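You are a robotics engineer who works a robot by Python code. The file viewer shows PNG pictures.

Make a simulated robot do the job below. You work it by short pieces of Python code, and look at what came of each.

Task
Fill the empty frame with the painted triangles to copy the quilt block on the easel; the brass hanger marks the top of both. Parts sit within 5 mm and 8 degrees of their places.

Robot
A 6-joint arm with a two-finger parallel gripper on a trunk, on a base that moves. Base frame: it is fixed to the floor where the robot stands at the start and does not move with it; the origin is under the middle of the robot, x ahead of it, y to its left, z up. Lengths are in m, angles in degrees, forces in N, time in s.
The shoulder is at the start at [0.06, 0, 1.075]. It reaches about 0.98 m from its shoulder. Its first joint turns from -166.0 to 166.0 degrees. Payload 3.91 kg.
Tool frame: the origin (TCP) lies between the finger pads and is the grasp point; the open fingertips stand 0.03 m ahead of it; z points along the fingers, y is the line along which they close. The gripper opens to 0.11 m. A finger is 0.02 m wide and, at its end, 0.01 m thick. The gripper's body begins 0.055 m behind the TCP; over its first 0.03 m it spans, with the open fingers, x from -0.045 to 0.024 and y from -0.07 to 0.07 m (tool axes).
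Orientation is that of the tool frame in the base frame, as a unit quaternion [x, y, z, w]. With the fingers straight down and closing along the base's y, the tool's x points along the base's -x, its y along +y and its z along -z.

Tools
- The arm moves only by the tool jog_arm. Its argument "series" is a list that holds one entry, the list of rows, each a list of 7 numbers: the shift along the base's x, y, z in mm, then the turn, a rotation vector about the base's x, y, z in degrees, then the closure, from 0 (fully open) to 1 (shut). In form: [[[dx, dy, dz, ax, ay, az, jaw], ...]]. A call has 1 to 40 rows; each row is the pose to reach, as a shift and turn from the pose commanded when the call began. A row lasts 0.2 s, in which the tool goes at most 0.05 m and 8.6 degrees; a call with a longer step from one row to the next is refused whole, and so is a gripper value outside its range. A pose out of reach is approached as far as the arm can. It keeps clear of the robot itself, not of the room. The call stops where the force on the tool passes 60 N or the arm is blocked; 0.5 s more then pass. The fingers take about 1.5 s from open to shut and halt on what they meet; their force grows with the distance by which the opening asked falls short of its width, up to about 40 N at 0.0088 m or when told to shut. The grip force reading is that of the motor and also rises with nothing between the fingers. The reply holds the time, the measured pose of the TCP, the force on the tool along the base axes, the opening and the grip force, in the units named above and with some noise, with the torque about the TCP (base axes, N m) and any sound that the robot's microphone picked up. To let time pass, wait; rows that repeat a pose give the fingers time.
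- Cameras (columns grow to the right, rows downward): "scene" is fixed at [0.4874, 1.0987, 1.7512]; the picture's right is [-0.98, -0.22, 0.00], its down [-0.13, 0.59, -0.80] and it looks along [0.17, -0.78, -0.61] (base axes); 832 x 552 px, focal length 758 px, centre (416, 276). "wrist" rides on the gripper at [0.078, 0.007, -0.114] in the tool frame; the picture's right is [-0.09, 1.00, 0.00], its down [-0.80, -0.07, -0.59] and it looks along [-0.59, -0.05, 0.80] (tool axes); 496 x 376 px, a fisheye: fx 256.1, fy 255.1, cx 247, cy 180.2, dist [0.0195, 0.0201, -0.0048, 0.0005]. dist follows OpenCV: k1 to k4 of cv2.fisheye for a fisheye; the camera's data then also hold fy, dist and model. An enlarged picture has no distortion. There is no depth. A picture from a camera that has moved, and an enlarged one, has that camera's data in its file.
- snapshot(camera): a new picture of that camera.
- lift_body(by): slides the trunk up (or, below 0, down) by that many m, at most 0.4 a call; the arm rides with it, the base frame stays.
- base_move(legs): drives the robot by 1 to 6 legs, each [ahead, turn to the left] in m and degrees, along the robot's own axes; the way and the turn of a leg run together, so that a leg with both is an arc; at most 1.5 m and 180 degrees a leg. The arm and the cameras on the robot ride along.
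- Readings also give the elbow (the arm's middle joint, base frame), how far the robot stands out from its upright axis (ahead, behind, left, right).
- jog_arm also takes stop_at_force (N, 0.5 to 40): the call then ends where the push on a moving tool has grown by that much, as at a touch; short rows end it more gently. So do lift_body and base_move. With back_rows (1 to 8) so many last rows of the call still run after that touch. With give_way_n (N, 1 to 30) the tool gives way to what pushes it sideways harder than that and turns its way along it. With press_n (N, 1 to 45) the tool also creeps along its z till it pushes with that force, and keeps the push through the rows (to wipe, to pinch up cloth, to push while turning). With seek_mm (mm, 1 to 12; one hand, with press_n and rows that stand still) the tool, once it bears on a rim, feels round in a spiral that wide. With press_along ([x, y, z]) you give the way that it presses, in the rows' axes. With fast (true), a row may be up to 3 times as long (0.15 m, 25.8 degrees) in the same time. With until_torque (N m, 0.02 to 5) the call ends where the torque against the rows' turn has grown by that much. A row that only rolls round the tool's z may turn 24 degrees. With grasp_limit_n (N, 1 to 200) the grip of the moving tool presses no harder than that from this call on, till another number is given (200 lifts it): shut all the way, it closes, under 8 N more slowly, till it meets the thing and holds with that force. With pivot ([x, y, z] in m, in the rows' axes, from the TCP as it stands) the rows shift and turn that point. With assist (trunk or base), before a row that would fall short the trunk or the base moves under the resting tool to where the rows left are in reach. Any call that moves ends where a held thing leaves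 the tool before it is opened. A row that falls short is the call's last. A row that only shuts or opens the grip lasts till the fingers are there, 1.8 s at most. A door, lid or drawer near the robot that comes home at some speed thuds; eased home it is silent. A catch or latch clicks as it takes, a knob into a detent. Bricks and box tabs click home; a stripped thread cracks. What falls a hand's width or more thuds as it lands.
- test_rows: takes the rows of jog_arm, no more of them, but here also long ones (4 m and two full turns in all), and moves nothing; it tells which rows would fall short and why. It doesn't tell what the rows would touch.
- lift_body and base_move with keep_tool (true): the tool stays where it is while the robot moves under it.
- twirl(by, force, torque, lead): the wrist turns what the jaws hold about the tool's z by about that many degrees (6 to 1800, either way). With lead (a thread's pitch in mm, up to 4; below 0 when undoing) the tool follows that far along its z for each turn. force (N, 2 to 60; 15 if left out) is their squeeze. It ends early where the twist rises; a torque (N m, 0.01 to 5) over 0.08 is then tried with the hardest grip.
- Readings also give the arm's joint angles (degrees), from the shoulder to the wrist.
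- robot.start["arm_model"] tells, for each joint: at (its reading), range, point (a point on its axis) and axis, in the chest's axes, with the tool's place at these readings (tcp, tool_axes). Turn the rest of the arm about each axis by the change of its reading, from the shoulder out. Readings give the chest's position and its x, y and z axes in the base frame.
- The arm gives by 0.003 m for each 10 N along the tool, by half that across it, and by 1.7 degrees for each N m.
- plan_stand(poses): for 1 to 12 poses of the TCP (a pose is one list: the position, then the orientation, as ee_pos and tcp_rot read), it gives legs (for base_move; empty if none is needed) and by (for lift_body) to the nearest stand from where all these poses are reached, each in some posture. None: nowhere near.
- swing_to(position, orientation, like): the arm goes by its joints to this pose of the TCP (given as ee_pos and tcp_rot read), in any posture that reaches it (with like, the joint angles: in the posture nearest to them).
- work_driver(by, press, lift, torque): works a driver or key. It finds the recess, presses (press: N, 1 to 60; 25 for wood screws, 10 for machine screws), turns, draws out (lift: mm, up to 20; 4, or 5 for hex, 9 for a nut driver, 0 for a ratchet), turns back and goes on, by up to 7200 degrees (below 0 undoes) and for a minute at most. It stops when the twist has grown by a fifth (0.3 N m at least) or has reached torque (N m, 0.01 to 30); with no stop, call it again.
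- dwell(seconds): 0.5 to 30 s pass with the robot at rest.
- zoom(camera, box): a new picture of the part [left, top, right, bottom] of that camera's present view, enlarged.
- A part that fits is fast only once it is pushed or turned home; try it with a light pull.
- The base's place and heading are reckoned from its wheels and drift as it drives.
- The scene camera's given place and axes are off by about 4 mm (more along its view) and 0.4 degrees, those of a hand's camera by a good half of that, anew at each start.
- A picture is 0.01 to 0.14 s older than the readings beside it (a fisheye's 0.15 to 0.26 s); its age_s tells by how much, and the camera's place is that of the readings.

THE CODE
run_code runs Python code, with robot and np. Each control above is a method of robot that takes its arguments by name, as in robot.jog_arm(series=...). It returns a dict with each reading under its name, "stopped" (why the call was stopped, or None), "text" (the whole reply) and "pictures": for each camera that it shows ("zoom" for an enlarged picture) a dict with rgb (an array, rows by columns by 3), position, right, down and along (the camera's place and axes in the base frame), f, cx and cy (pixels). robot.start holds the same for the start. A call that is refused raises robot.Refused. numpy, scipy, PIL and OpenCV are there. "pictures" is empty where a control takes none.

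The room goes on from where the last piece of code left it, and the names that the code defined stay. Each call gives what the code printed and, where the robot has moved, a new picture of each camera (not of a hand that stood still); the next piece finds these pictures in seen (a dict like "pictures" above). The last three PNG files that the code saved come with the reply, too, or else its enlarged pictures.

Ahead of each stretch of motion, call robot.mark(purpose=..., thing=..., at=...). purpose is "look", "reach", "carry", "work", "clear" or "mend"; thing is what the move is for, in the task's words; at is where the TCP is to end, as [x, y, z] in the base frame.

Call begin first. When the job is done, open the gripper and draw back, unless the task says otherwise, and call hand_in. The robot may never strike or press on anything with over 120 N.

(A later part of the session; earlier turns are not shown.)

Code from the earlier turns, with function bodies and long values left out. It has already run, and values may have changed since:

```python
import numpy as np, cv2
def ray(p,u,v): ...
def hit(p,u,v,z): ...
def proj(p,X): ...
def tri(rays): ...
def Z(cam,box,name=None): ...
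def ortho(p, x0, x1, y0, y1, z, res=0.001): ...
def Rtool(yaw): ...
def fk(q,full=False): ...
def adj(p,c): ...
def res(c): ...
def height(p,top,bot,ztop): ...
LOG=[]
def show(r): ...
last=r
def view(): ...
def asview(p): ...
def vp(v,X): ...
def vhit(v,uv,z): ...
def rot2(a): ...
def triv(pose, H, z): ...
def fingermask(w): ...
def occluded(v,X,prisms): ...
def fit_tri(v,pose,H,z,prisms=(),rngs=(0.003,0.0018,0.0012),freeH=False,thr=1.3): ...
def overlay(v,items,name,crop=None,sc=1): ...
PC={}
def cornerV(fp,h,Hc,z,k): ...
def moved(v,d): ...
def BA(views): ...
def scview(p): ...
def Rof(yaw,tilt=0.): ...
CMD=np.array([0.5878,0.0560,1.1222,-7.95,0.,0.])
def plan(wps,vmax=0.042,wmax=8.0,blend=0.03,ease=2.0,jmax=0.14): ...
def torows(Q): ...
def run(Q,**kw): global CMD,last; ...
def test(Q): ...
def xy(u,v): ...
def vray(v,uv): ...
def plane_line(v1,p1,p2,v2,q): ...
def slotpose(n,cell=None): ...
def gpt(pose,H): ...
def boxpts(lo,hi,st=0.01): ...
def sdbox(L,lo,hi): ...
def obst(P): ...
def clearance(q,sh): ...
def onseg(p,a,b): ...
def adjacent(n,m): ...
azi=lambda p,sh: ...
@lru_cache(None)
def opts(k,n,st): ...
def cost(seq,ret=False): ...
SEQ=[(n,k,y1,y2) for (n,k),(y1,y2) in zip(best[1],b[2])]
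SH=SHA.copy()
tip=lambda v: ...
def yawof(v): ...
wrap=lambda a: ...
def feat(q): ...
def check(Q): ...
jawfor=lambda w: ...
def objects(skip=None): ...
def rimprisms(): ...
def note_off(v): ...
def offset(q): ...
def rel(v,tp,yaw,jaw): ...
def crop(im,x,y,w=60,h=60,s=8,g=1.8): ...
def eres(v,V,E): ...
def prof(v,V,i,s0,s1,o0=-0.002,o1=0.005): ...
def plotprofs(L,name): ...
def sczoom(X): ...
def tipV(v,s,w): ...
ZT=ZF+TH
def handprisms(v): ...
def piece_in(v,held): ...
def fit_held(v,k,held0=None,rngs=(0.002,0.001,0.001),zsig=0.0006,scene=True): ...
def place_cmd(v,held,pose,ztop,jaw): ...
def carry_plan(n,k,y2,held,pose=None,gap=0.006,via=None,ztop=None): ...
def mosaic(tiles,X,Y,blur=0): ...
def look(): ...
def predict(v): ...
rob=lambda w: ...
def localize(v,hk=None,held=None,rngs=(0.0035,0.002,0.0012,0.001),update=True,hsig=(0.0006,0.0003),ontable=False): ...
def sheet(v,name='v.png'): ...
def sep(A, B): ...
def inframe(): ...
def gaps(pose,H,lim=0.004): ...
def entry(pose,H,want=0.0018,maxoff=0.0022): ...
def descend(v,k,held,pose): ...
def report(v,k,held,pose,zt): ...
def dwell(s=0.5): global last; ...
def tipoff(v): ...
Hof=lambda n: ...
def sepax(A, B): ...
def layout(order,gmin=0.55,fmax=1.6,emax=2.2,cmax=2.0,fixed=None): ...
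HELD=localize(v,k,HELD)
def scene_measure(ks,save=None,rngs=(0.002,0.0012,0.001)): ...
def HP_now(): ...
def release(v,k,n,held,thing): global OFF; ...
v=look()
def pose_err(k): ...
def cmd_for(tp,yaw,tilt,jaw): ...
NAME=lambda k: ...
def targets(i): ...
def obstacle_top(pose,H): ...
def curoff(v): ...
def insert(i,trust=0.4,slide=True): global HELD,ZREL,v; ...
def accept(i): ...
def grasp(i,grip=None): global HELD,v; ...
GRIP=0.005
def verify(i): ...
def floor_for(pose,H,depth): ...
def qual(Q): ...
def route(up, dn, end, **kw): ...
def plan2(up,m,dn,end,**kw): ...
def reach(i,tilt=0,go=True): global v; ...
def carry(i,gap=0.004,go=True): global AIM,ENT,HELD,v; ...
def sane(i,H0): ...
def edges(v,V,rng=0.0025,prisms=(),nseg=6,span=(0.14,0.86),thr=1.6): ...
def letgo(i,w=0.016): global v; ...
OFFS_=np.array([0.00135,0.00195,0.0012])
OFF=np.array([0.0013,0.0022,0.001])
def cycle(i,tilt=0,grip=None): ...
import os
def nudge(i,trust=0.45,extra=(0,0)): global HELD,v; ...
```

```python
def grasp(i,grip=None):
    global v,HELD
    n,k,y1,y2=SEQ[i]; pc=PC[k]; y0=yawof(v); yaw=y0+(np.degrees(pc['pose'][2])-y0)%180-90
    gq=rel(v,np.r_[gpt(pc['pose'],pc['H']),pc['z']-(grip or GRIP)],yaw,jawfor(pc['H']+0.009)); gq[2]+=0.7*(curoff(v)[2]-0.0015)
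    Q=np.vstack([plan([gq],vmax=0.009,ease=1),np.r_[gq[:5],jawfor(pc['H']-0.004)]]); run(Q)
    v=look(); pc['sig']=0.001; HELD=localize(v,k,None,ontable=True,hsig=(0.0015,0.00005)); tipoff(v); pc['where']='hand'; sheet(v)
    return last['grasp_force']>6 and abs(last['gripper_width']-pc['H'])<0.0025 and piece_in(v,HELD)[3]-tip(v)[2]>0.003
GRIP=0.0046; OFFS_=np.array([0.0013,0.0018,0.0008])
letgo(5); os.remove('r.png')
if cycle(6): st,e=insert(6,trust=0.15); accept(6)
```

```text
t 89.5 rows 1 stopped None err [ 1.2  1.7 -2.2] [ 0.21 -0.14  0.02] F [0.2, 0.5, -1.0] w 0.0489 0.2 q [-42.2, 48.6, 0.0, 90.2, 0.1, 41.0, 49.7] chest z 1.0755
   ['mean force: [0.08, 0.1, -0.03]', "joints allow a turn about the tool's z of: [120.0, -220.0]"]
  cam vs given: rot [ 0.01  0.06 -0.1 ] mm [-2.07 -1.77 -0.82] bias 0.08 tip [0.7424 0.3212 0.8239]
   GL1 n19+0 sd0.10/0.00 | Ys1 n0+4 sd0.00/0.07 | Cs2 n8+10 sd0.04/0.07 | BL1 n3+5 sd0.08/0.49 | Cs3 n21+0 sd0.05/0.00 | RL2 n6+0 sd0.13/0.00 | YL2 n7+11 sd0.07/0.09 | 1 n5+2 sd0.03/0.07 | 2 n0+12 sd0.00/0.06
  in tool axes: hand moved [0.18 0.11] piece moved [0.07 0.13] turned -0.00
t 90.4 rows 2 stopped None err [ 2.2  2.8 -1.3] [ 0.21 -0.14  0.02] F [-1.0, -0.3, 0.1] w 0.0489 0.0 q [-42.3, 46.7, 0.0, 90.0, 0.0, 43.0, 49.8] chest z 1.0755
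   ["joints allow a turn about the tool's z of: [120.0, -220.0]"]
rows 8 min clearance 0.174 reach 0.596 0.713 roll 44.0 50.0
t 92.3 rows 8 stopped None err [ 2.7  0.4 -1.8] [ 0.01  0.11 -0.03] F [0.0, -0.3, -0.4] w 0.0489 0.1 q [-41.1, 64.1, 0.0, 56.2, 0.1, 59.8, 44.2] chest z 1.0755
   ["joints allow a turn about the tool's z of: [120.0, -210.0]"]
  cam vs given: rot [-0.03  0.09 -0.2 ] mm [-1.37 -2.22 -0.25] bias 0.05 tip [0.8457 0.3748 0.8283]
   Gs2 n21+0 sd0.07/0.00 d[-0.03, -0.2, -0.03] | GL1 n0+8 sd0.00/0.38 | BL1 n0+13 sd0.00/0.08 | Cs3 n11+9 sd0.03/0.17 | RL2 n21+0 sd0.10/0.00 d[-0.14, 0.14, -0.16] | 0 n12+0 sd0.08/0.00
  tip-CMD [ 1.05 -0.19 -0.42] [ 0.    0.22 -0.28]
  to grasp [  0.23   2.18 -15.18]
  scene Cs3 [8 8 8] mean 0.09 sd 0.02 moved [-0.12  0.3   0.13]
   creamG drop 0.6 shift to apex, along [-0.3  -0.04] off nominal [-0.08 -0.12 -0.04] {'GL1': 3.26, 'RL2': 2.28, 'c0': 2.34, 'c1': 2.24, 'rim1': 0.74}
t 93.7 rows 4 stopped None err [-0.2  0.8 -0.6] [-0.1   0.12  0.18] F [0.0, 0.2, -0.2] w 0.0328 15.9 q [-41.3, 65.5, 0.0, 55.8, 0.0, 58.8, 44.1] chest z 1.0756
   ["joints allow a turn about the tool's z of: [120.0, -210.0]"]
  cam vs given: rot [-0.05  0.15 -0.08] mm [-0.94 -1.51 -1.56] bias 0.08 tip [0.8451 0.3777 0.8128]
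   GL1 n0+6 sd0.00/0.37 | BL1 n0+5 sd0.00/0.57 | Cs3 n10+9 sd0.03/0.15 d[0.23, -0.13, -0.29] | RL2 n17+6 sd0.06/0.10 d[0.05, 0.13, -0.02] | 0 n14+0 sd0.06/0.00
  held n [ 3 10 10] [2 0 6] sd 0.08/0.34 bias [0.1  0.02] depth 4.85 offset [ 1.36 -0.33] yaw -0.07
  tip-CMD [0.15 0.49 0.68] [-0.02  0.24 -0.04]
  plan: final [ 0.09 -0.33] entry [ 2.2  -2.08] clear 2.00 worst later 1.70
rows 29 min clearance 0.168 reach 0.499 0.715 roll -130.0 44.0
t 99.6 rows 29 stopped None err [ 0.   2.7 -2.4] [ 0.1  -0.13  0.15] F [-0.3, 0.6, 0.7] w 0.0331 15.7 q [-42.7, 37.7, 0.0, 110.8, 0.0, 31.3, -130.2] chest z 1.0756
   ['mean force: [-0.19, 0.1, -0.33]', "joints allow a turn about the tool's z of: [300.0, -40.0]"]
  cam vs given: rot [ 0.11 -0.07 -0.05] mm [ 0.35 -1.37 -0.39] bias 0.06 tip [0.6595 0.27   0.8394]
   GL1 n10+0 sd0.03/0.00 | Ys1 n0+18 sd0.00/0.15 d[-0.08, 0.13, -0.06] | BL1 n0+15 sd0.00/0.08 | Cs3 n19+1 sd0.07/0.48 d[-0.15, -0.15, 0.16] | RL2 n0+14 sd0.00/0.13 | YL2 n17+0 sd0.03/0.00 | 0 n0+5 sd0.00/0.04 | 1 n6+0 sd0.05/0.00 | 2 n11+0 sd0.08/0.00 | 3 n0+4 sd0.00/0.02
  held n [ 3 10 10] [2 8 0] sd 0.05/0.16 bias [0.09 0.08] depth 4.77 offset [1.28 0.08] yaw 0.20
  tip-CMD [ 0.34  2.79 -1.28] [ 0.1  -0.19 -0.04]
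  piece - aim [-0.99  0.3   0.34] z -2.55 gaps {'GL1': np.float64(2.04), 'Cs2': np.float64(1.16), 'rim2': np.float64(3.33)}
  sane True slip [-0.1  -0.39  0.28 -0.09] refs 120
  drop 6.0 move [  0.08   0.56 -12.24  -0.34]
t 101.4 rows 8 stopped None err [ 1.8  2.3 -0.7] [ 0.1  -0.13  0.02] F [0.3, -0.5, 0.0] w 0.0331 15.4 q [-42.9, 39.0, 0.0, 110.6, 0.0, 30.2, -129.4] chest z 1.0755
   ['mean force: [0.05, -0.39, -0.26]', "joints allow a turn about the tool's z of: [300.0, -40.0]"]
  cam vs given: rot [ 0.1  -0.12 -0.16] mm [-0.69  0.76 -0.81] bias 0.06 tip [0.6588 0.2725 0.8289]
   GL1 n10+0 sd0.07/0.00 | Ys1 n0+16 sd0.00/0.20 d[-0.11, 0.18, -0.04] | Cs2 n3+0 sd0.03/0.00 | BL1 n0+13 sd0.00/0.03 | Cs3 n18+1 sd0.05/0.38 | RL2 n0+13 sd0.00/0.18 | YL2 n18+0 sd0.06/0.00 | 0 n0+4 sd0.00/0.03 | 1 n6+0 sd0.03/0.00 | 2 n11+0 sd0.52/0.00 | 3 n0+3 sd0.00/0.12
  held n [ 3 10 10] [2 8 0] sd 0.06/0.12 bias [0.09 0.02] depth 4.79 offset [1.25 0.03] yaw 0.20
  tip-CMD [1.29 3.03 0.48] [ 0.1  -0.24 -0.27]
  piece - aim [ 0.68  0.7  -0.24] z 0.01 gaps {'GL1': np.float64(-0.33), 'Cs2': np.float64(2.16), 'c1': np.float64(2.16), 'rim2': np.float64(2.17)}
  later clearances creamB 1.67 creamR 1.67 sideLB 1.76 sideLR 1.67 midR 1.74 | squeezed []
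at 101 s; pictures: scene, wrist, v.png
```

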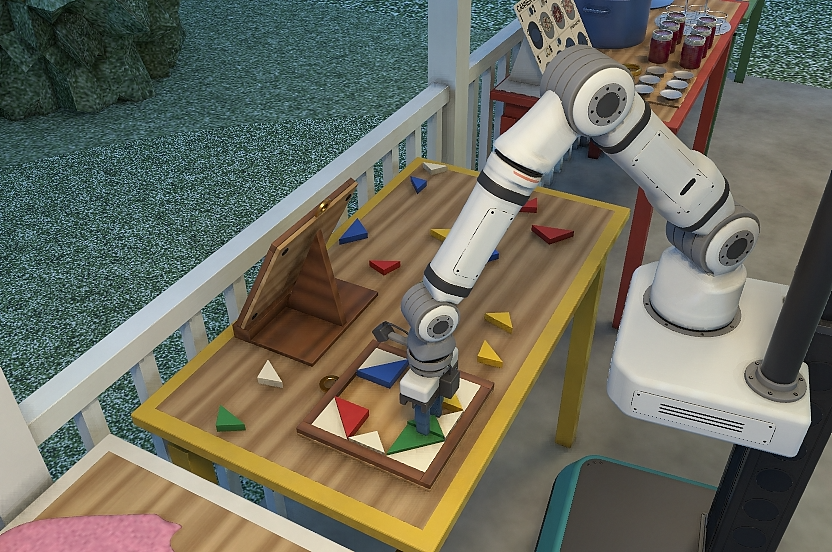

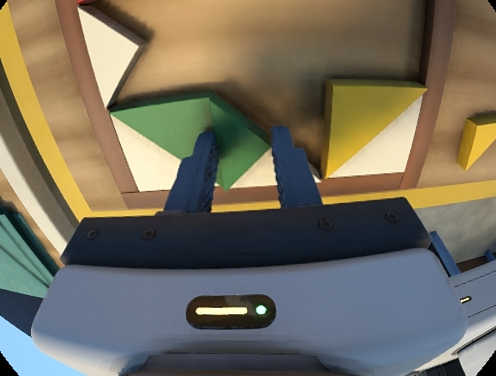

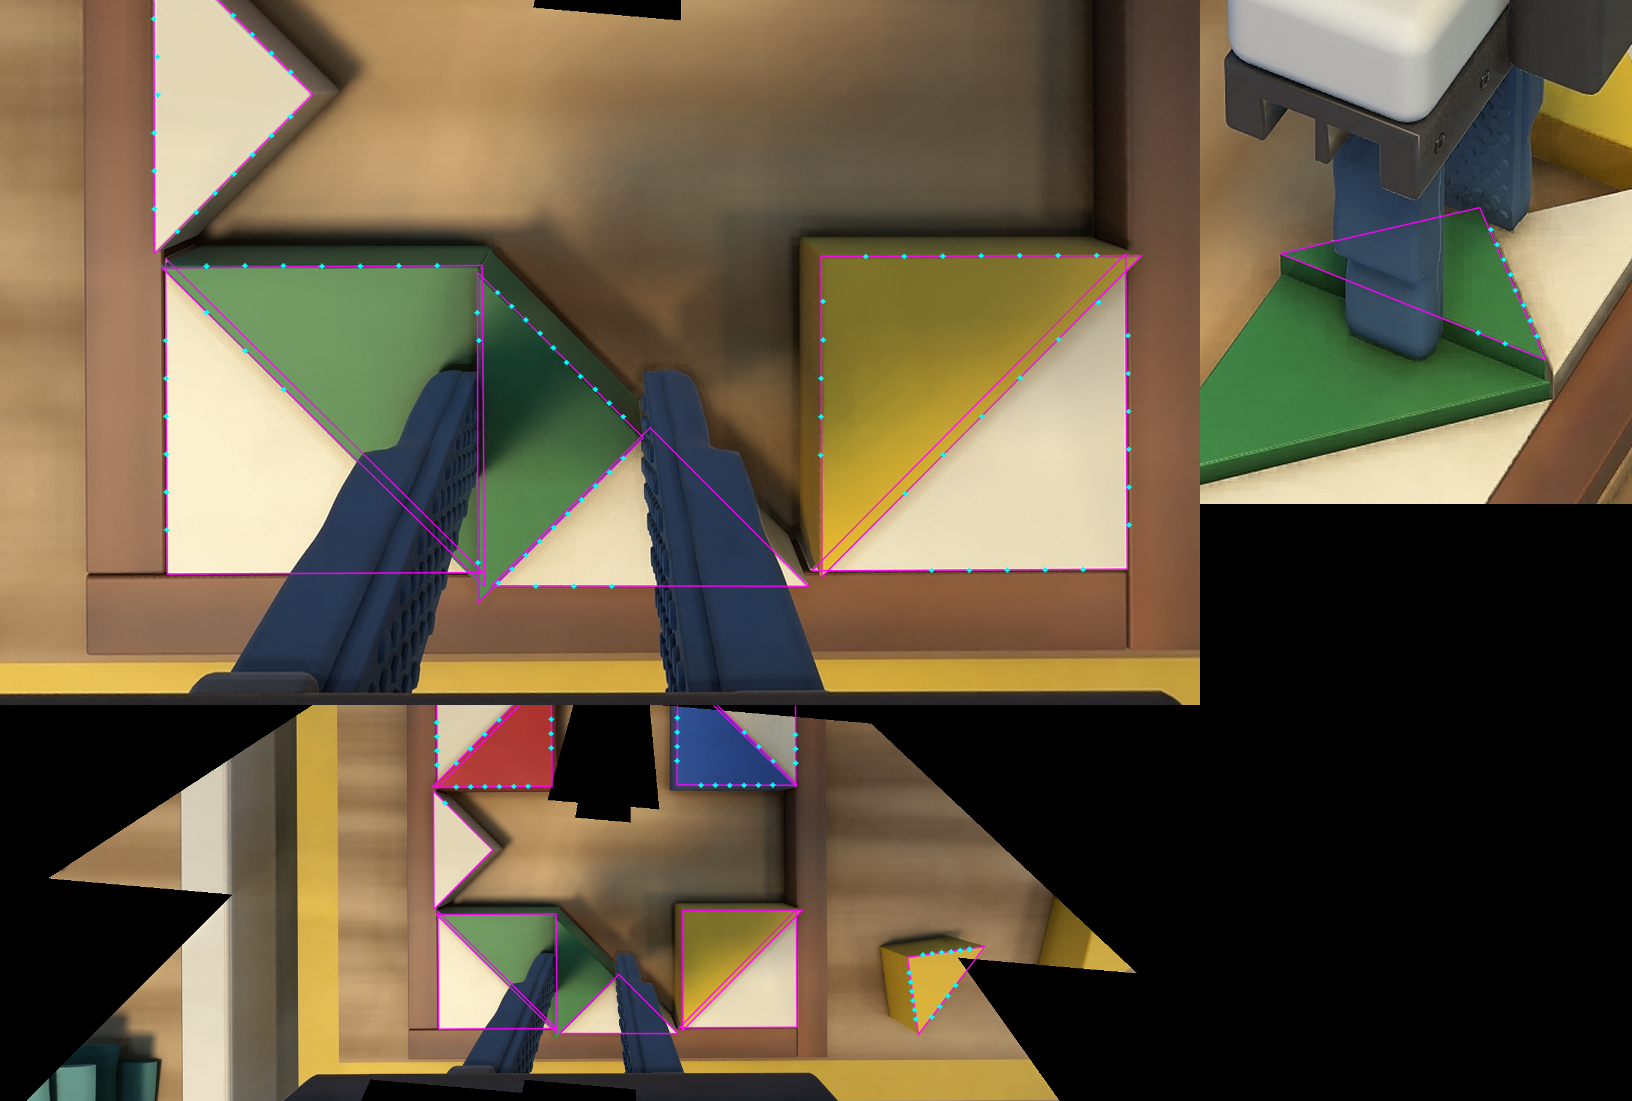

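```python
def letgo(i,w=0.016):
    global v
    n,k,_,_=SEQ[i]; x=piece_in(v,HELD)
    for a,g in gaps(x[:3],PC[k]['H']).items():
        if a in PC and g<0.8: PC[a]['sig']=0.0006
    PC[k].update(pose=x[:3].copy(),z=ZT,where='frame',slot=n,sig=0.001,drop=x[3]-ZT,rel=x[:3].copy()); T0=tip(v); Y=rot2(np.radians(yawof(v)))
    o=CMD.copy(); o[5]=jawfor(PC[k]['H']+w); u1=o.copy(); u1[2]+=0.006; u2=o.copy(); u2[2]+=0.02
    robot.mark(purpose='clear',thing=NAME(k),at=[*map(float,u2[:3])]); run(np.array([o]))
    v=look(); localize(v); overlay(v,v['items'],'r.png',(500,100,1500,960)); print('  in tool axes: hand moved',((tip(v)-T0)[:2]@Y*1000).round(2),'piece moved',((PC[k]['pose']-x[:3])[:2]@Y*1000).round(2),'turned %.2f'%np.degrees(PC[k]['pose'][2]-x[2]))
    run(np.array([u1,u2]))
def cycle(i,tilt=0,grip=None):
    if not reach(i,tilt): print('REACH?'); return False
    verify(i-1)
    if not grasp(i,grip): print('GRASP?'); return False
    H0=HELD.copy()
    if not carry(i,gap=0.005): print('CARRY?'); return False
    return sane(i,H0)
letgo(6); ok=reach(7); verify(6); scene_measure(['GL1','Cs2'],'s.png')
```

```text
t 102.2 rows 1 stopped None err [ 1.9  2.4 -0.9] [ 0.1  -0.13  0.02] F [-0.1, -0.8, -0.8] w 0.0499 0.1 q [-42.9, 39.0, 0.0, 110.6, 0.0, 30.2, -129.4] chest z 1.0755
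   ['mean force: [0.1, 0.15, -0.23]', "joints allow a turn about the tool's z of: [300.0, -40.0]"]
  cam vs given: rot [ 0.1  -0.13 -0.15] mm [-0.67  0.77 -0.77] bias 0.05 tip [0.659  0.2726 0.8288]
   Gs2 n21+0 sd0.07/0.00 d[0.09, -0.26, -0.29] | GL1 n16+0 sd0.06/0.00 d[0.28, 0.51, -0.42] | Ys1 n0+16 sd0.00/0.19 d[-0.08, 0.22, -0.06] | Cs2 n11+0 sd0.05/0.00 | BL1 n0+13 sd0.00/0.04 | Cs3 n18+1 sd0.05/0.36 | RL2 n0+13 sd0.00/0.16 | YL2 n15+0 sd0.06/0.00 | 0 n0+4 sd0.00/0.03 | 1 n5+0 sd0.03/0.00 | 2 n10+0 sd0.49/0.00 | 3 n0+3 sd0.00/0.09
  in tool axes: hand moved [-0.17 -0.17] piece moved [-0.16  0.22] turned -0.29
t 103.1 rows 2 stopped None err [ 1.   2.8 -0.8] [ 0.1  -0.13  0.02] F [0.1, -0.7, 0.3] w 0.0499 0.0 q [-42.9, 36.6, 0.0, 110.6, 0.0, 32.6, -129.4] chest z 1.0755
   ["joints allow a turn about the tool's z of: [300.0, -40.0]"]
rows 10 min clearance 0.187 reach 0.357 0.499 roll -130.0 -113.0
t 105.4 rows 10 stopped None err [ 3.4  2.3 -0.7] [-0.15  0.2   0.22] F [-0.3, 0.3, 0.6] w 0.0499 0.0 q [-22.4, 28.3, 0.0, 135.6, -0.2, 16.2, -113.1] chest z 1.0755
   ["joints allow a turn about the tool's z of: [280.0, -60.0]"]
  cam vs given: rot [-0.03  0.03  0.04] mm [ 0.67 -0.15 -0.67] bias 0.08 tip [0.5982 0.0752 0.8313]
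   Ys1 n21+0 sd0.05/0.00 | Ys2 n17+2 sd0.02/0.09 | BL1 n1+14 sd0.17/0.35 | YL2 n7+0 sd0.08/0.00 | 3 n3+9 sd0.04/0.09
  tip-CMD [3.62 2.78 2.62] [-0.1   0.13  0.11]
  to grasp [ -2.42  -0.65 -18.22]
  scene Gs2 [8 8 8] mean 0.00 sd 0.04 moved [ 0.04 -0.04  0.04]
   sideSG drop 6.0 shift to apex, along [0.25 0.2 ] off nominal [ 0.91  0.07 -0.48] {'GL1': 0.58, 'Cs2': 2.09, 'c1': 2.38, 'rim2': 2.38}
  scene GL1 [8 8 8] mean 0.04 sd 0.01 moved [-0.02  0.1  -0.09]
  scene Cs2 [8 8 8] mean 0.11 sd 0.02 moved [-0.14  0.04  0.06]
at 105 s; pictures: scene, wrist, r.png, v.png, s.png
```

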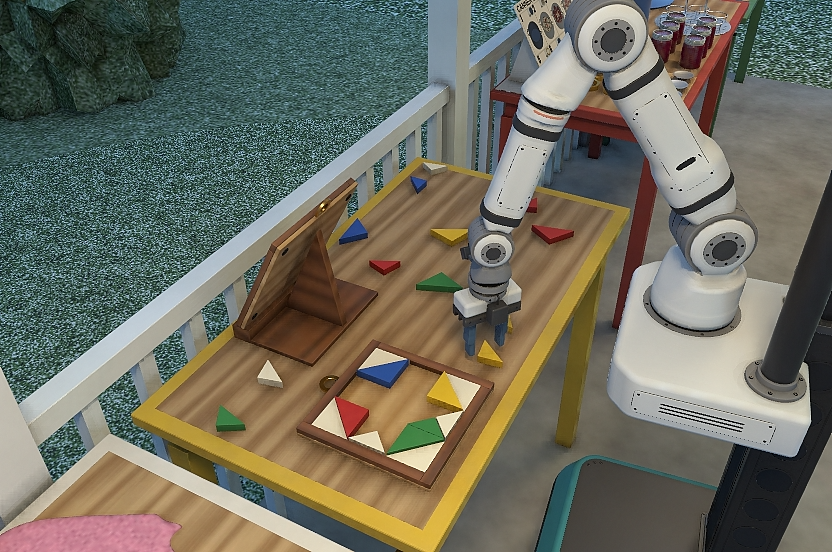

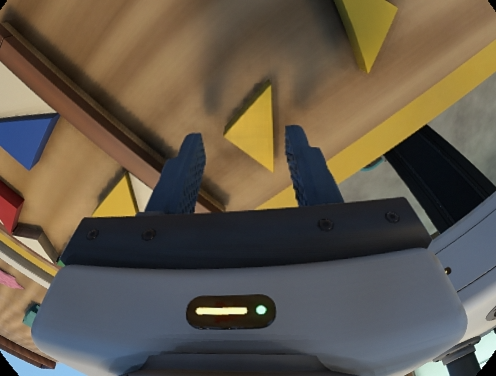

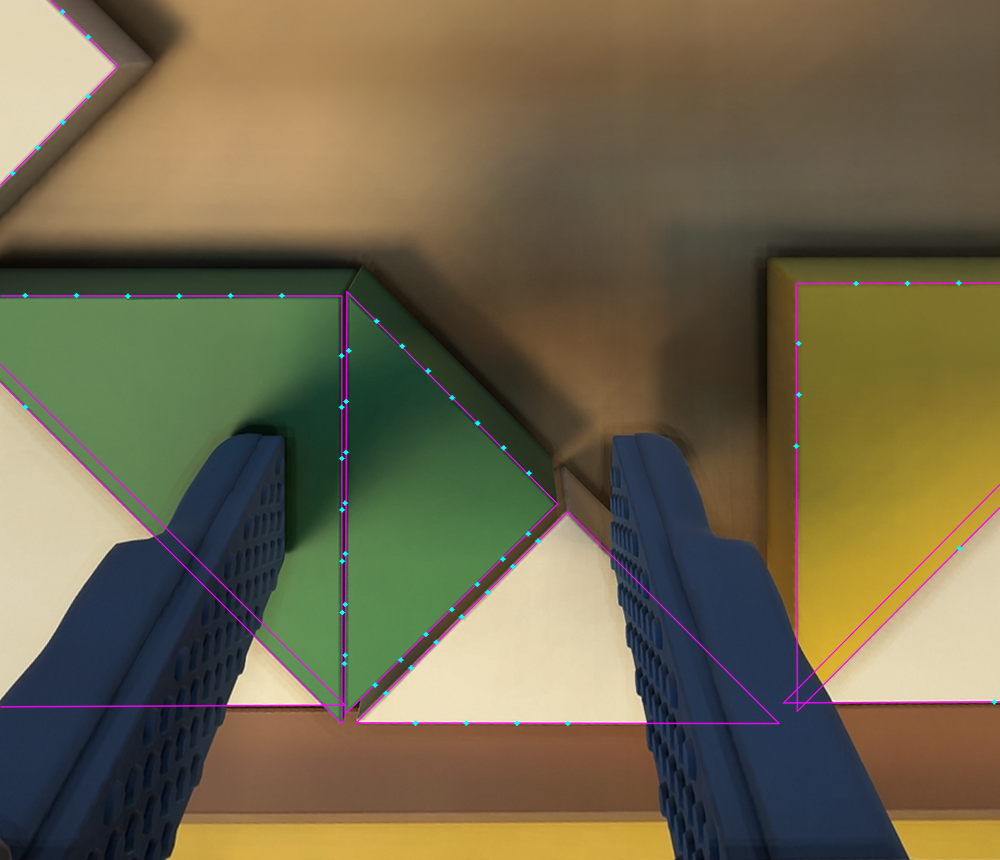

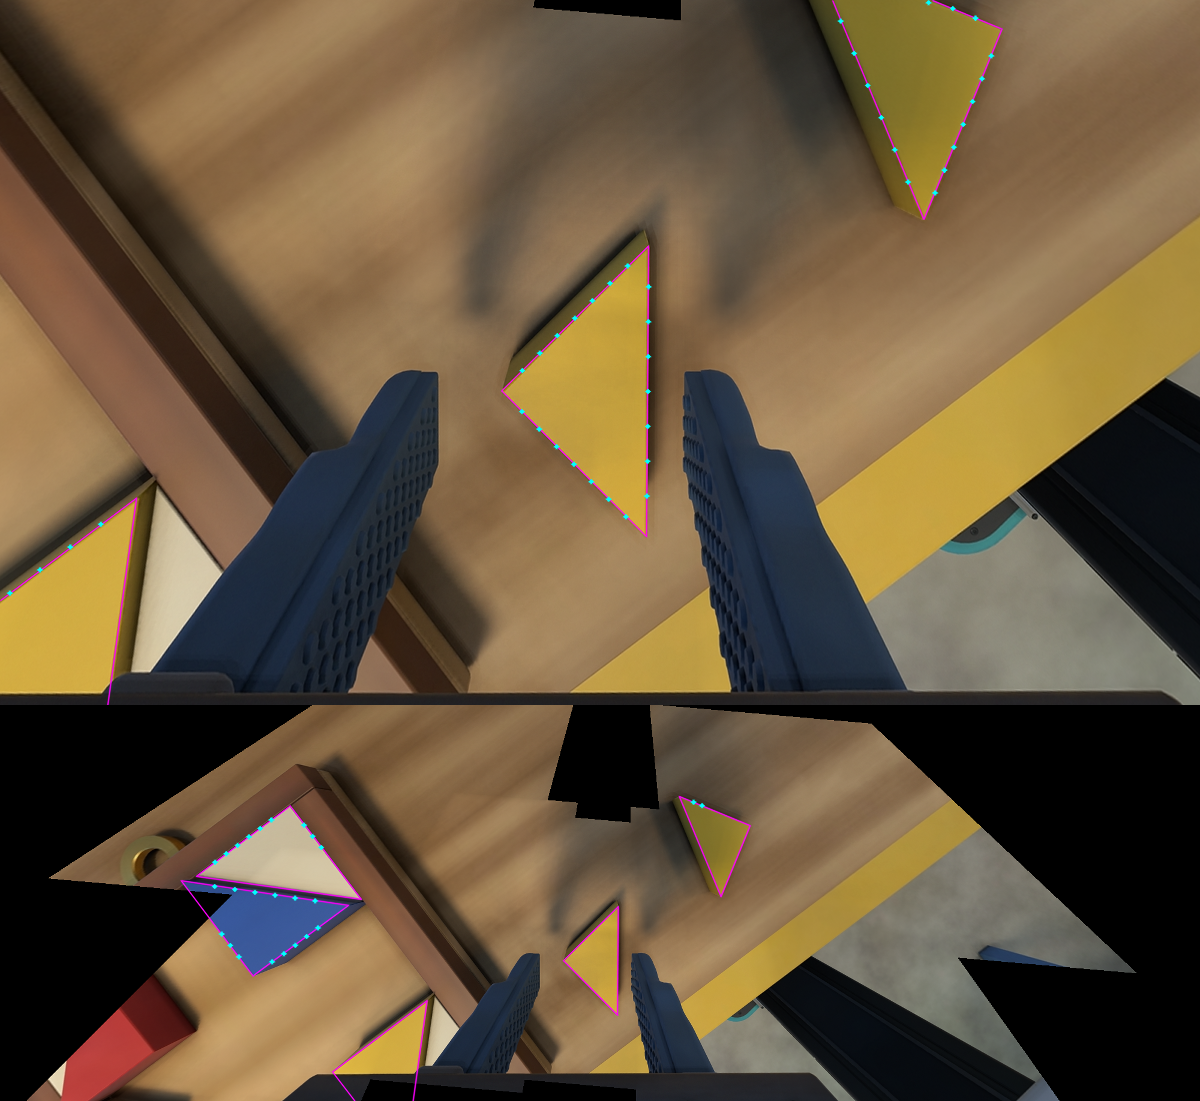

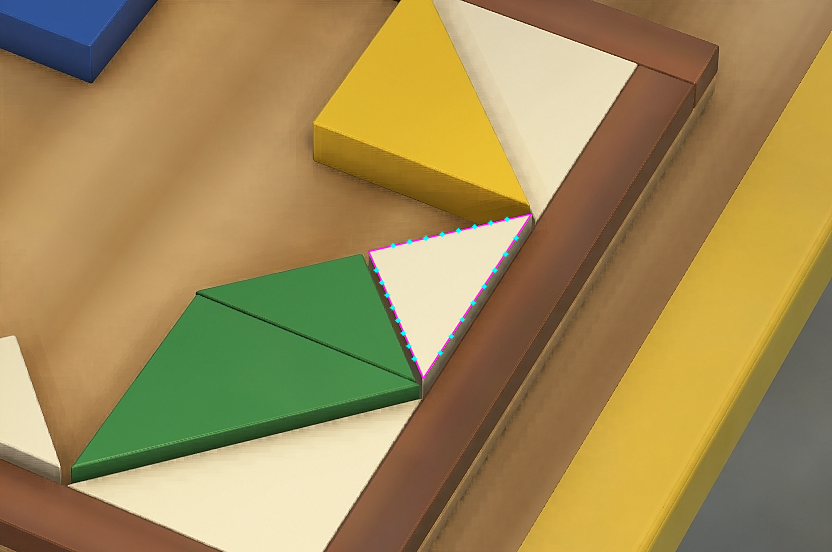

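```python
def grasp(i,grip=None):
    global v,HELD
    n,k,y1,y2=SEQ[i]; pc=PC[k]; y0=yawof(v); yaw=y0+(np.degrees(pc['pose'][2])-y0)%180-90
    gq=rel(v,np.r_[gpt(pc['pose'],pc['H']),pc['z']-(grip or GRIP)],yaw,jawfor(pc['H']+0.009)); gq[2]+=0.7*(curoff(v)[2]-0.0013); gq[:2]+=0.4*(curoff(v)-OFF)[:2]
    Q=np.vstack([plan([gq],vmax=0.009,ease=1),np.r_[gq[:5],jawfor(pc['H']-0.004)]]); run(Q)
    v=look(); pc['sig']=0.001; HELD=localize(v,k,None,ontable=True,hsig=(0.0015,0.00005)); tipoff(v); pc['where']='hand'; sheet(v)
    return last['grasp_force']>6 and abs(last['gripper_width']-pc['H'])<0.0025 and piece_in(v,HELD)[3]-tip(v)[2]>0.003
def rest(i):
    if not grasp(i): print('GRASP?'); return False
    H0=HELD.copy()
    return carry(i,gap=0.005) and sane(i,H0)
OFFS_=np.array([0.0013,0.002,0.0007])
if rest(7): st,e=insert(7,trust=0.15); accept(7)
```

```text
t 106.8 rows 4 stopped None err [ 0.4  2.6 -0.3] [-0.2  -0.15  0.06] F [1.1, 0.5, 1.0] w 0.033 16.9 q [-22.6, 31.0, 0.0, 136.3, -0.4, 12.6, -112.3] chest z 1.0756
   ["joints allow a turn about the tool's z of: [280.0, -60.0]"]
  cam vs given: rot [ 0.13 -0.16 -0.06] mm [-0.97 -0.71 -0.06] bias 0.07 tip [0.5945 0.0755 0.8127]
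   Ys2 n15+5 sd0.00/0.01 | BL1 n0+9 sd0.00/0.32 | YL2 n5+0 sd0.07/0.00 | 3 n0+12 sd0.00/0.08
  held n [2 9 9] [3 0 7] sd 0.04/0.09 bias [0.15 0.06] depth 4.93 offset [-1.53 -0.02] yaw 0.25
  tip-CMD [1.35 3.49 1.37] [ 0.06 -0.21 -0.12]
  plan: final [ 0.1  -0.07] entry [1.53 0.12] clear 2.00 worst later 1.64
rows 13 min clearance 0.143 reach 0.356 0.476 roll -113.0 -51.0
t 109.5 rows 13 stopped None err [1.1 1.9 1.5] [ 0.09  0.07 -0.03] F [-0.1, 0.5, 0.4] w 0.033 16.5 q [-31.5, 35.2, 0.0, 115.2, 0.1, 29.6, -51.2] chest z 1.0756
   ['mean force: [0.21, -0.23, -0.01]', "joints allow a turn about the tool's z of: [220.0, -120.0]"]
  cam vs given: rot [ 0.08  0.02 -0.03] mm [ 0.5  -0.51 -0.47] bias 0.08 tip [0.6858 0.1766 0.8437]
   Cs2 n5+0 sd0.03/0.00 d[0.03, 0.13, -0.02] | BL1 n15+0 sd0.14/0.00 d[-0.16, -0.04, 0.03] | YL2 n9+0 sd0.04/0.00 | 2 n14+0 sd0.08/0.00 | 3 n14+0 sd0.06/0.00
  held n [2 9 9] [1 3 8] sd 0.10/0.13 bias [0.09 0.05] depth 5.55 offset [-1.91  0.02] yaw 0.01
  tip-CMD [0.71 2.92 2.15] [ 0.11  0.09 -0.04]
  piece - aim [-0.63  0.53 -0.18] z 1.55 gaps {'YL2': np.float64(1.33), 'c2': np.float64(3.28), 'rim3': np.float64(2.35)}
  sane True slip [-0.14 -0.26 -0.24  0.59] refs 57
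  drop 6.8 move [  0.13   0.3  -13.57   0.18]
t 111.3 rows 8 stopped None err [ 2.3  2.7 -0.7] [ 0.09  0.07 -0.21] F [-0.5, -1.0, -0.3] w 0.033 16.3 q [-31.7, 37.0, 0.0, 115.2, 0.1, 27.8, -51.0] chest z 1.0755
   ['mean force: [-0.19, -0.12, -0.32]', "joints allow a turn about the tool's z of: [220.0, -120.0]"]
  cam vs given: rot [ 0.02 -0.02 -0.1 ] mm [-0.03 -0.64 -1.64] bias 0.05 tip [0.6851 0.178  0.8288]
   Cs2 n4+0 sd0.02/0.00 | BL1 n15+0 sd0.12/0.00 d[-0.14, -0.01, 0.09] | YL2 n8+0 sd0.04/0.00 | 2 n14+0 sd0.06/0.00 | 3 n14+0 sd0.06/0.00
  held n [2 9 9] [1 3 8] sd 0.11/0.30 bias [0.11 0.03] depth 5.77 offset [-2.    0.13] yaw 0.46
  tip-CMD [1.05 4.11 0.78] [ 0.04  0.01 -0.22]
  piece - aim [-0.01  1.86  0.27] z 0.08 gaps {'YL2': np.float64(-0.01), 'c2': np.float64(3.27), 'rim3': np.float64(3.28)}
  later clearances sideLG 1.94 sideLY 1.17 creamB 1.98 creamR 1.42 sideLB 1.49 midG 1.73 sideLR 1.81 midR 1.81 | squeezed []
at 111 s; pictures: scene, wrist, v.png
```

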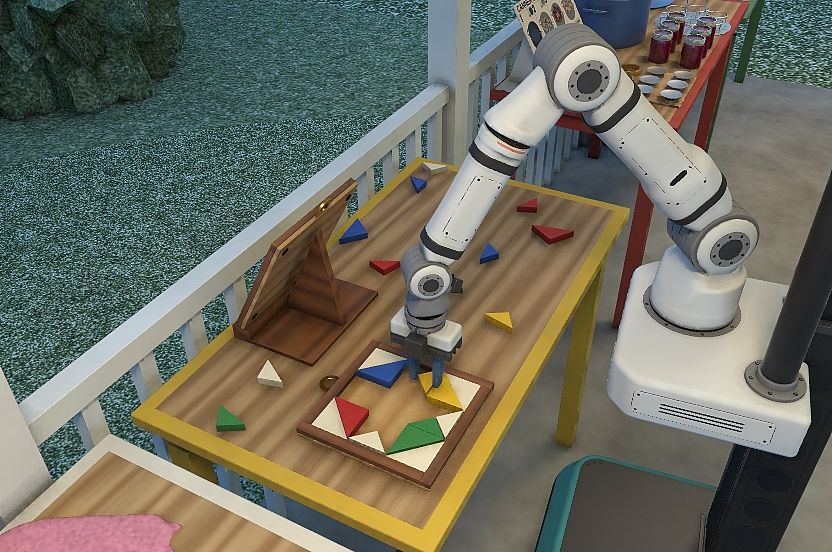

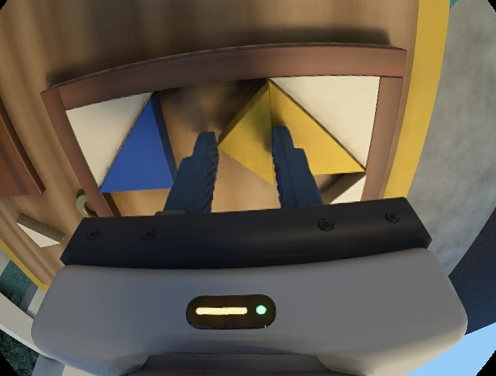

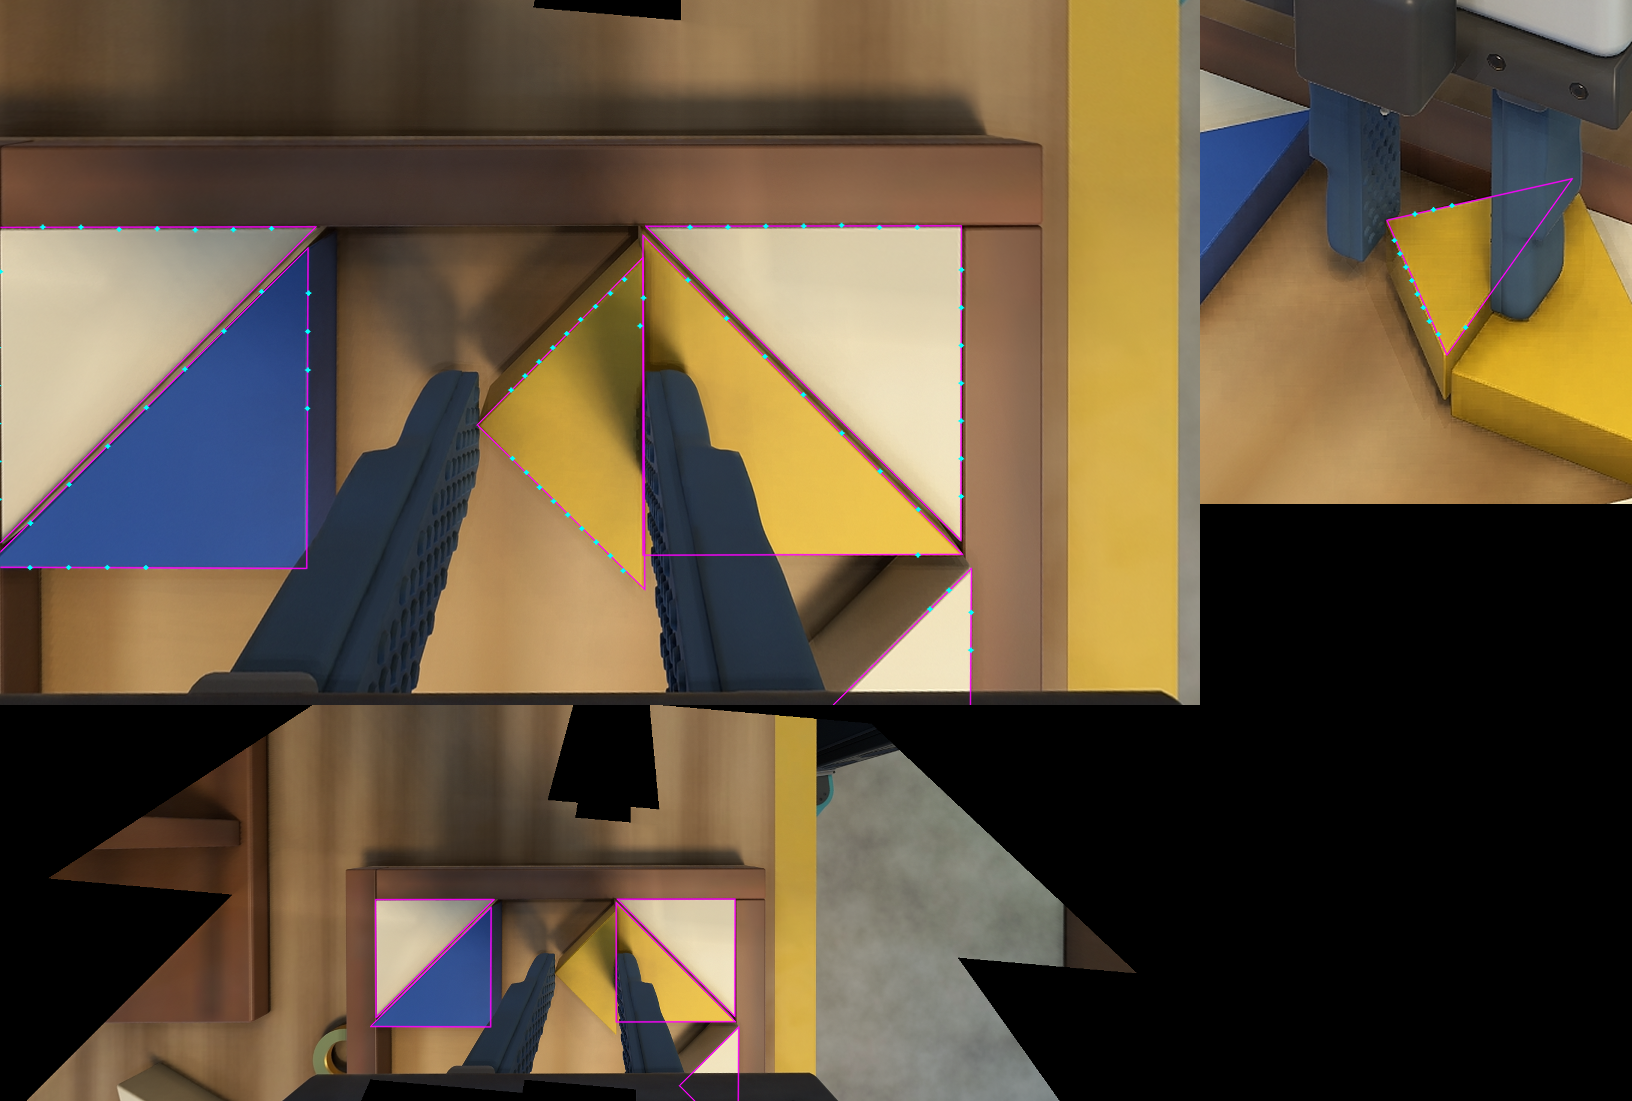

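```python
for c,rd in LOG[5:]:
    P,A=fk(rd['joint angles']); Ca=np.array(rd['chest axes']); Pw=np.array(rd['chest position'])+Ca.T@P
    az=np.radians(azi(c,SH)); Rr=rot2(az); e1_=(np.array(rd['ee_pos'])-c[:3])*1000; e2_=(Pw-c[:3])*1000
    print('%6.1f az%4.0f yaw%5.0f'%(rd['clock'],np.degrees(az),c[3]),'read r,t,z',np.r_[e1_[:2]@Rr,e1_[2]].round(1),'fk',np.r_[e2_[:2]@Rr,e2_[2]].round(1),rd['chest position'][:2],Ca[0,1:],Ca[1,2])
```

```text
18.7 az  36 yaw   30 read r,t,z [2.  0.3 0.6] fk [3.  0.2 0.8] [0.1895, -0.0076] [-1.368e-01 -1.000e-04] 0.0
  20.1 az  36 yaw   30 read r,t,z [ 1.6  0.5 -1.7] fk [1.9 0.5 0.1] [0.1895, -0.0076] [-0.1368 -0.0002] -0.0001
  21.5 az  36 yaw   30 read r,t,z [0.7 0.  0.1] fk [2.3 0.5 0.1] [0.1892, -0.0077] [-1.369e-01  1.000e-04] 0.0001
  25.4 az -36 yaw  -60 read r,t,z [2.  1.9 0.4] fk [1.2 2.4 0.6] [0.1894, -0.0076] [-1.369e-01 -1.000e-04] -0.0001
  26.8 az -36 yaw  -60 read r,t,z [ 1.9  0.4 -2.2] fk [-0.   1.3 -0.5] [0.1894, -0.0076] [-0.1369  0.    ] 0.0
  30.5 az  20 yaw   30 read r,t,z [ 1.5  1.5 -0.3] fk [1.9 1.6 0.5] [0.1895, -0.0076] [-0.1369 -0.0002] -0.0001
  32.3 az  20 yaw   30 read r,t,z [ 2.3  0.5 -2.7] fk [ 2.8  1.1 -0.3] [0.1895, -0.0076] [-0.1369 -0.0002] -0.0001
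  33.6 az  20 yaw   30 read r,t,z [ 0.9  1.  -0.4] fk [1.6 1.1 2.1] [0.1895, -0.0076] [-0.1369 -0.0002] -0.0001
  38.1 az -44 yaw   49 read r,t,z [-0.3  1.6 -1.9] fk [-0.9  1.9 -1.6] [0.1895, -0.0078] [-0.1369 -0.0002] 0.0001
  39.6 az -45 yaw   49 read r,t,z [ 0.8  2.  -0.1] fk [-0.7  2.4  0.3] [0.1895, -0.0077] [-0.1369 -0.0002] 0.0
  44.7 az  28 yaw  -60 read r,t,z [ 2.8  1.4 -1.4] fk [3.1 1.6 0.4] [0.1895, -0.0075] [-0.1369 -0.0002] -0.0001
  46.5 az  28 yaw  -60 read r,t,z [ 1.7  1.  -0.7] fk [ 2.5  1.7 -0.4] [0.1895, -0.0075] [-0.1369 -0.0002] -0.0002
  47.3 az  28 yaw  -60 read r,t,z [ 0.8  0.4 -0.6] fk [1.3 0.1 0.2] [0.1895, -0.0076] [-0.1369 -0.0002] -0.0001
  48.7 az  28 yaw  -60 read r,t,z [ 1.8  0.4 -0.9] fk [2.1 0.2 0.1] [0.1892, -0.0077] [-1.369e-01  1.000e-04] 0.0001
  53.1 az -31 yaw  -43 read r,t,z [1.8 1.1 1.4] fk [2.2 1.3 1.7] [0.1895, -0.0076] [-0.1369 -0.0002] 0.0
  54.8 az -31 yaw  -42 read r,t,z [ 0.6  0.8 -0.7] fk [ 1.   1.9 -0.5] [0.1896, -0.0077] [-0.1369 -0.0003] 0.0
  59.4 az  28 yaw  -60 read r,t,z [1.  2.3 1.2] fk [1.4 3.6 0.7] [0.1894, -0.0075] [-1.369e-01 -1.000e-04] -0.0001
  61.2 az  28 yaw  -61 read r,t,z [1.9 0.7 0. ] fk [2.4 0.9 0.7] [0.1895, -0.0076] [-0.1369 -0.0002] -0.0001
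  62.0 az  28 yaw  -61 read r,t,z [ 2.   0.6 -0.2] fk [ 1.9  1.  -0. ] [0.1894, -0.0076] [-1.369e-01 -1.000e-04] -0.0001
  62.8 az  28 yaw  -61 read r,t,z [ 2.4  1.9 -1.1] fk [3.2 1.7 0.4] [0.1894, -0.0076] [-0.1369  0.    ] -0.0001
  66.0 az -18 yaw -104 read r,t,z [1.8 1.6 1.3] fk [1.1 2.  2.6] [0.1895, -0.0076] [-0.1369 -0.0002] 0.0
  67.7 az -18 yaw -104 read r,t,z [0.5 2.9 1.1] fk [0.5 2.9 1. ] [0.1894, -0.0076] [-1.369e-01 -1.000e-04] 0.0
  71.0 az  35 yaw -105 read r,t,z [ 2.6  1.4 -2.6] fk [ 2.6  1.  -0.8] [0.1894, -0.0076] [-1.369e-01 -1.000e-04] -0.0001
  73.0 az  35 yaw -106 read r,t,z [ 1.5  1.6 -1.3] fk [ 3.1  1.6 -0.1] [0.1894, -0.0076] [-1.369e-01 -1.000e-04] -0.0001
  73.8 az  35 yaw -106 read r,t,z [ 1.6  1.5 -1.5] fk [ 2.7  0.7 -0.9] [0.1894, -0.0076] [-1.369e-01 -1.000e-04] -0.0001
  74.6 az  35 yaw -106 read r,t,z [ 1.2  0.8 -0.3] fk [1.  0.8 0.5] [0.1892, -0.0076] [-1.369e-01  1.000e-04] -0.0001
  79.2 az -62 yaw  -98 read r,t,z [-1.3  2.8  0.1] fk [-1.3  2.9  0.1] [0.1894, -0.0076] [-1.369e-01 -1.000e-04] 0.0
  80.6 az -62 yaw  -98 read r,t,z [-1.4  2.4  0.2] fk [-0.6  3.4  1.5] [0.1894, -0.0077] [-1.369e-01 -1.000e-04] 0.0
  85.9 az  34 yaw  -15 read r,t,z [ 5.2  1.6 -0.4] fk [3.4 2.  0.3] [0.1894, -0.0076] [-1.369e-01 -1.000e-04] 0.0
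  87.9 az  34 yaw  -15 read r,t,z [ 1.3 -0.4 -1.1] fk [ 1.8 -0.  -0.8] [0.1895, -0.0076] [-0.1369 -0.0002] -0.0001
  88.7 az  34 yaw  -15 read r,t,z [ 1.8  0.8 -1.9] fk [ 1.3  0.4 -0.7] [0.1895, -0.0076] [-1.369e-01 -1.000e-04] -0.0001
  89.5 az  34 yaw  -15 read r,t,z [ 2.   0.7 -2.2] fk [ 2.1  0.7 -0.2] [0.1895, -0.0076] [-0.1369 -0.0002] -0.0001
  90.4 az  34 yaw  -15 read r,t,z [ 3.4  1.1 -1.3] fk [3.6 1.5 0.5] [0.1896, -0.0075] [-0.1369 -0.0003] -0.0002
  92.3 az  33 yaw  -11 read r,t,z [ 2.5 -1.1 -1.8] fk [ 2.1  0.  -1.6] [0.1896, -0.0075] [-0.1369 -0.0003] -0.0002
  93.7 az  33 yaw  -11 read r,t,z [ 0.3  0.8 -0.6] fk [1.2 0.4 0.1] [0.1895, -0.0076] [-1.369e-01 -1.000e-04] -0.0001
  99.6 az  35 yaw  165 read r,t,z [ 1.5  2.2 -2.4] fk [ 2.2  2.2 -2.3] [0.1893, -0.0076] [-0.1369  0.    ] 0.0
 101.4 az  35 yaw  165 read r,t,z [ 2.8  0.9 -0.7] fk [ 3.3  1.  -0.8] [0.1895, -0.0076] [-0.1369 -0.0002] -0.0001
 102.2 az  35 yaw  165 read r,t,z [ 2.9  0.9 -0.9] fk [ 3.2  1.1 -0.8] [0.1894, -0.0076] [-1.369e-01 -1.000e-04] -0.0001
 103.1 az  35 yaw  165 read r,t,z [ 2.4  1.7 -0.8] fk [3.5 1.1 0.1] [0.1895, -0.0075] [-0.1369 -0.0002] -0.0002
 105.4 az  14 yaw  128 read r,t,z [ 3.9  1.4 -0.7] fk [4.6 1.2 1.2] [0.1894, -0.0076] [-1.369e-01 -1.000e-04] 0.0
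 106.8 az  14 yaw  127 read r,t,z [ 1.   2.5 -0.3] fk [1.7 2.3 0.1] [0.1895, -0.0076] [-0.1369 -0.0002] -0.0001
 109.5 az  23 yaw   75 read r,t,z [1.8 1.4 1.5] fk [1.5 1.5 1.1] [0.1895, -0.0076] [-0.1369 -0.0002] -0.0001
 111.3 az  24 yaw   75 read r,t,z [ 3.2  1.6 -0.7] fk [ 2.2  2.5 -0.4] [0.1895, -0.0076] [-0.1369 -0.0002] -0.0001
at 111 s; pictures: none, as the robot has not moved
```

```python
e=nudge(7,trust=0.8); accept(7)
```

```text
nudge [-0.05 -1.52 -0.04 -0.27]
t 112.2 rows 3 stopped None err [ 2.   1.3 -1. ] [0.09 0.07 0.06] F [-0.1, 0.7, 0.0] w 0.033 16.6 q [-31.4, 36.9, 0.0, 115.4, 0.1, 27.7, -51.2] chest z 1.0755
   ['mean force: [0.19, 0.18, -0.1]', "joints allow a turn about the tool's z of: [220.0, -120.0]"]
  cam vs given: rot [ 0.14 -0.07  0.03] mm [-0.62 -1.   -0.93] bias 0.02 tip [0.6851 0.1759 0.8282]
   Cs2 n4+0 sd0.12/0.00 d[-0.06, -0.23, 0.0] | BL1 n14+0 sd0.10/0.00 | YL2 n8+0 sd0.03/0.00 | 2 n14+0 sd0.10/0.00 | 3 n14+0 sd0.05/0.00
  held n [2 9 9] [1 3 8] sd 0.10/0.09 bias [0.08 0.06] depth 5.86 offset [-2.08  0.09] yaw 0.39
  tip-CMD [1.11 3.57 0.19] [0.17 0.01 0.05]
  piece - aim [ 0.02 -0.26  0.21] z -0.46 gaps {'YL2': np.float64(0.6), 'c2': np.float64(2.22), 'rim3': np.float64(1.24)}
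  later clearances midY 1.99 creamB 1.44 creamR 1.59 sideLB 1.78 sideLR 1.64 midR 1.92 | squeezed []
at 112 s; pictures: scene, wrist, v.png
```

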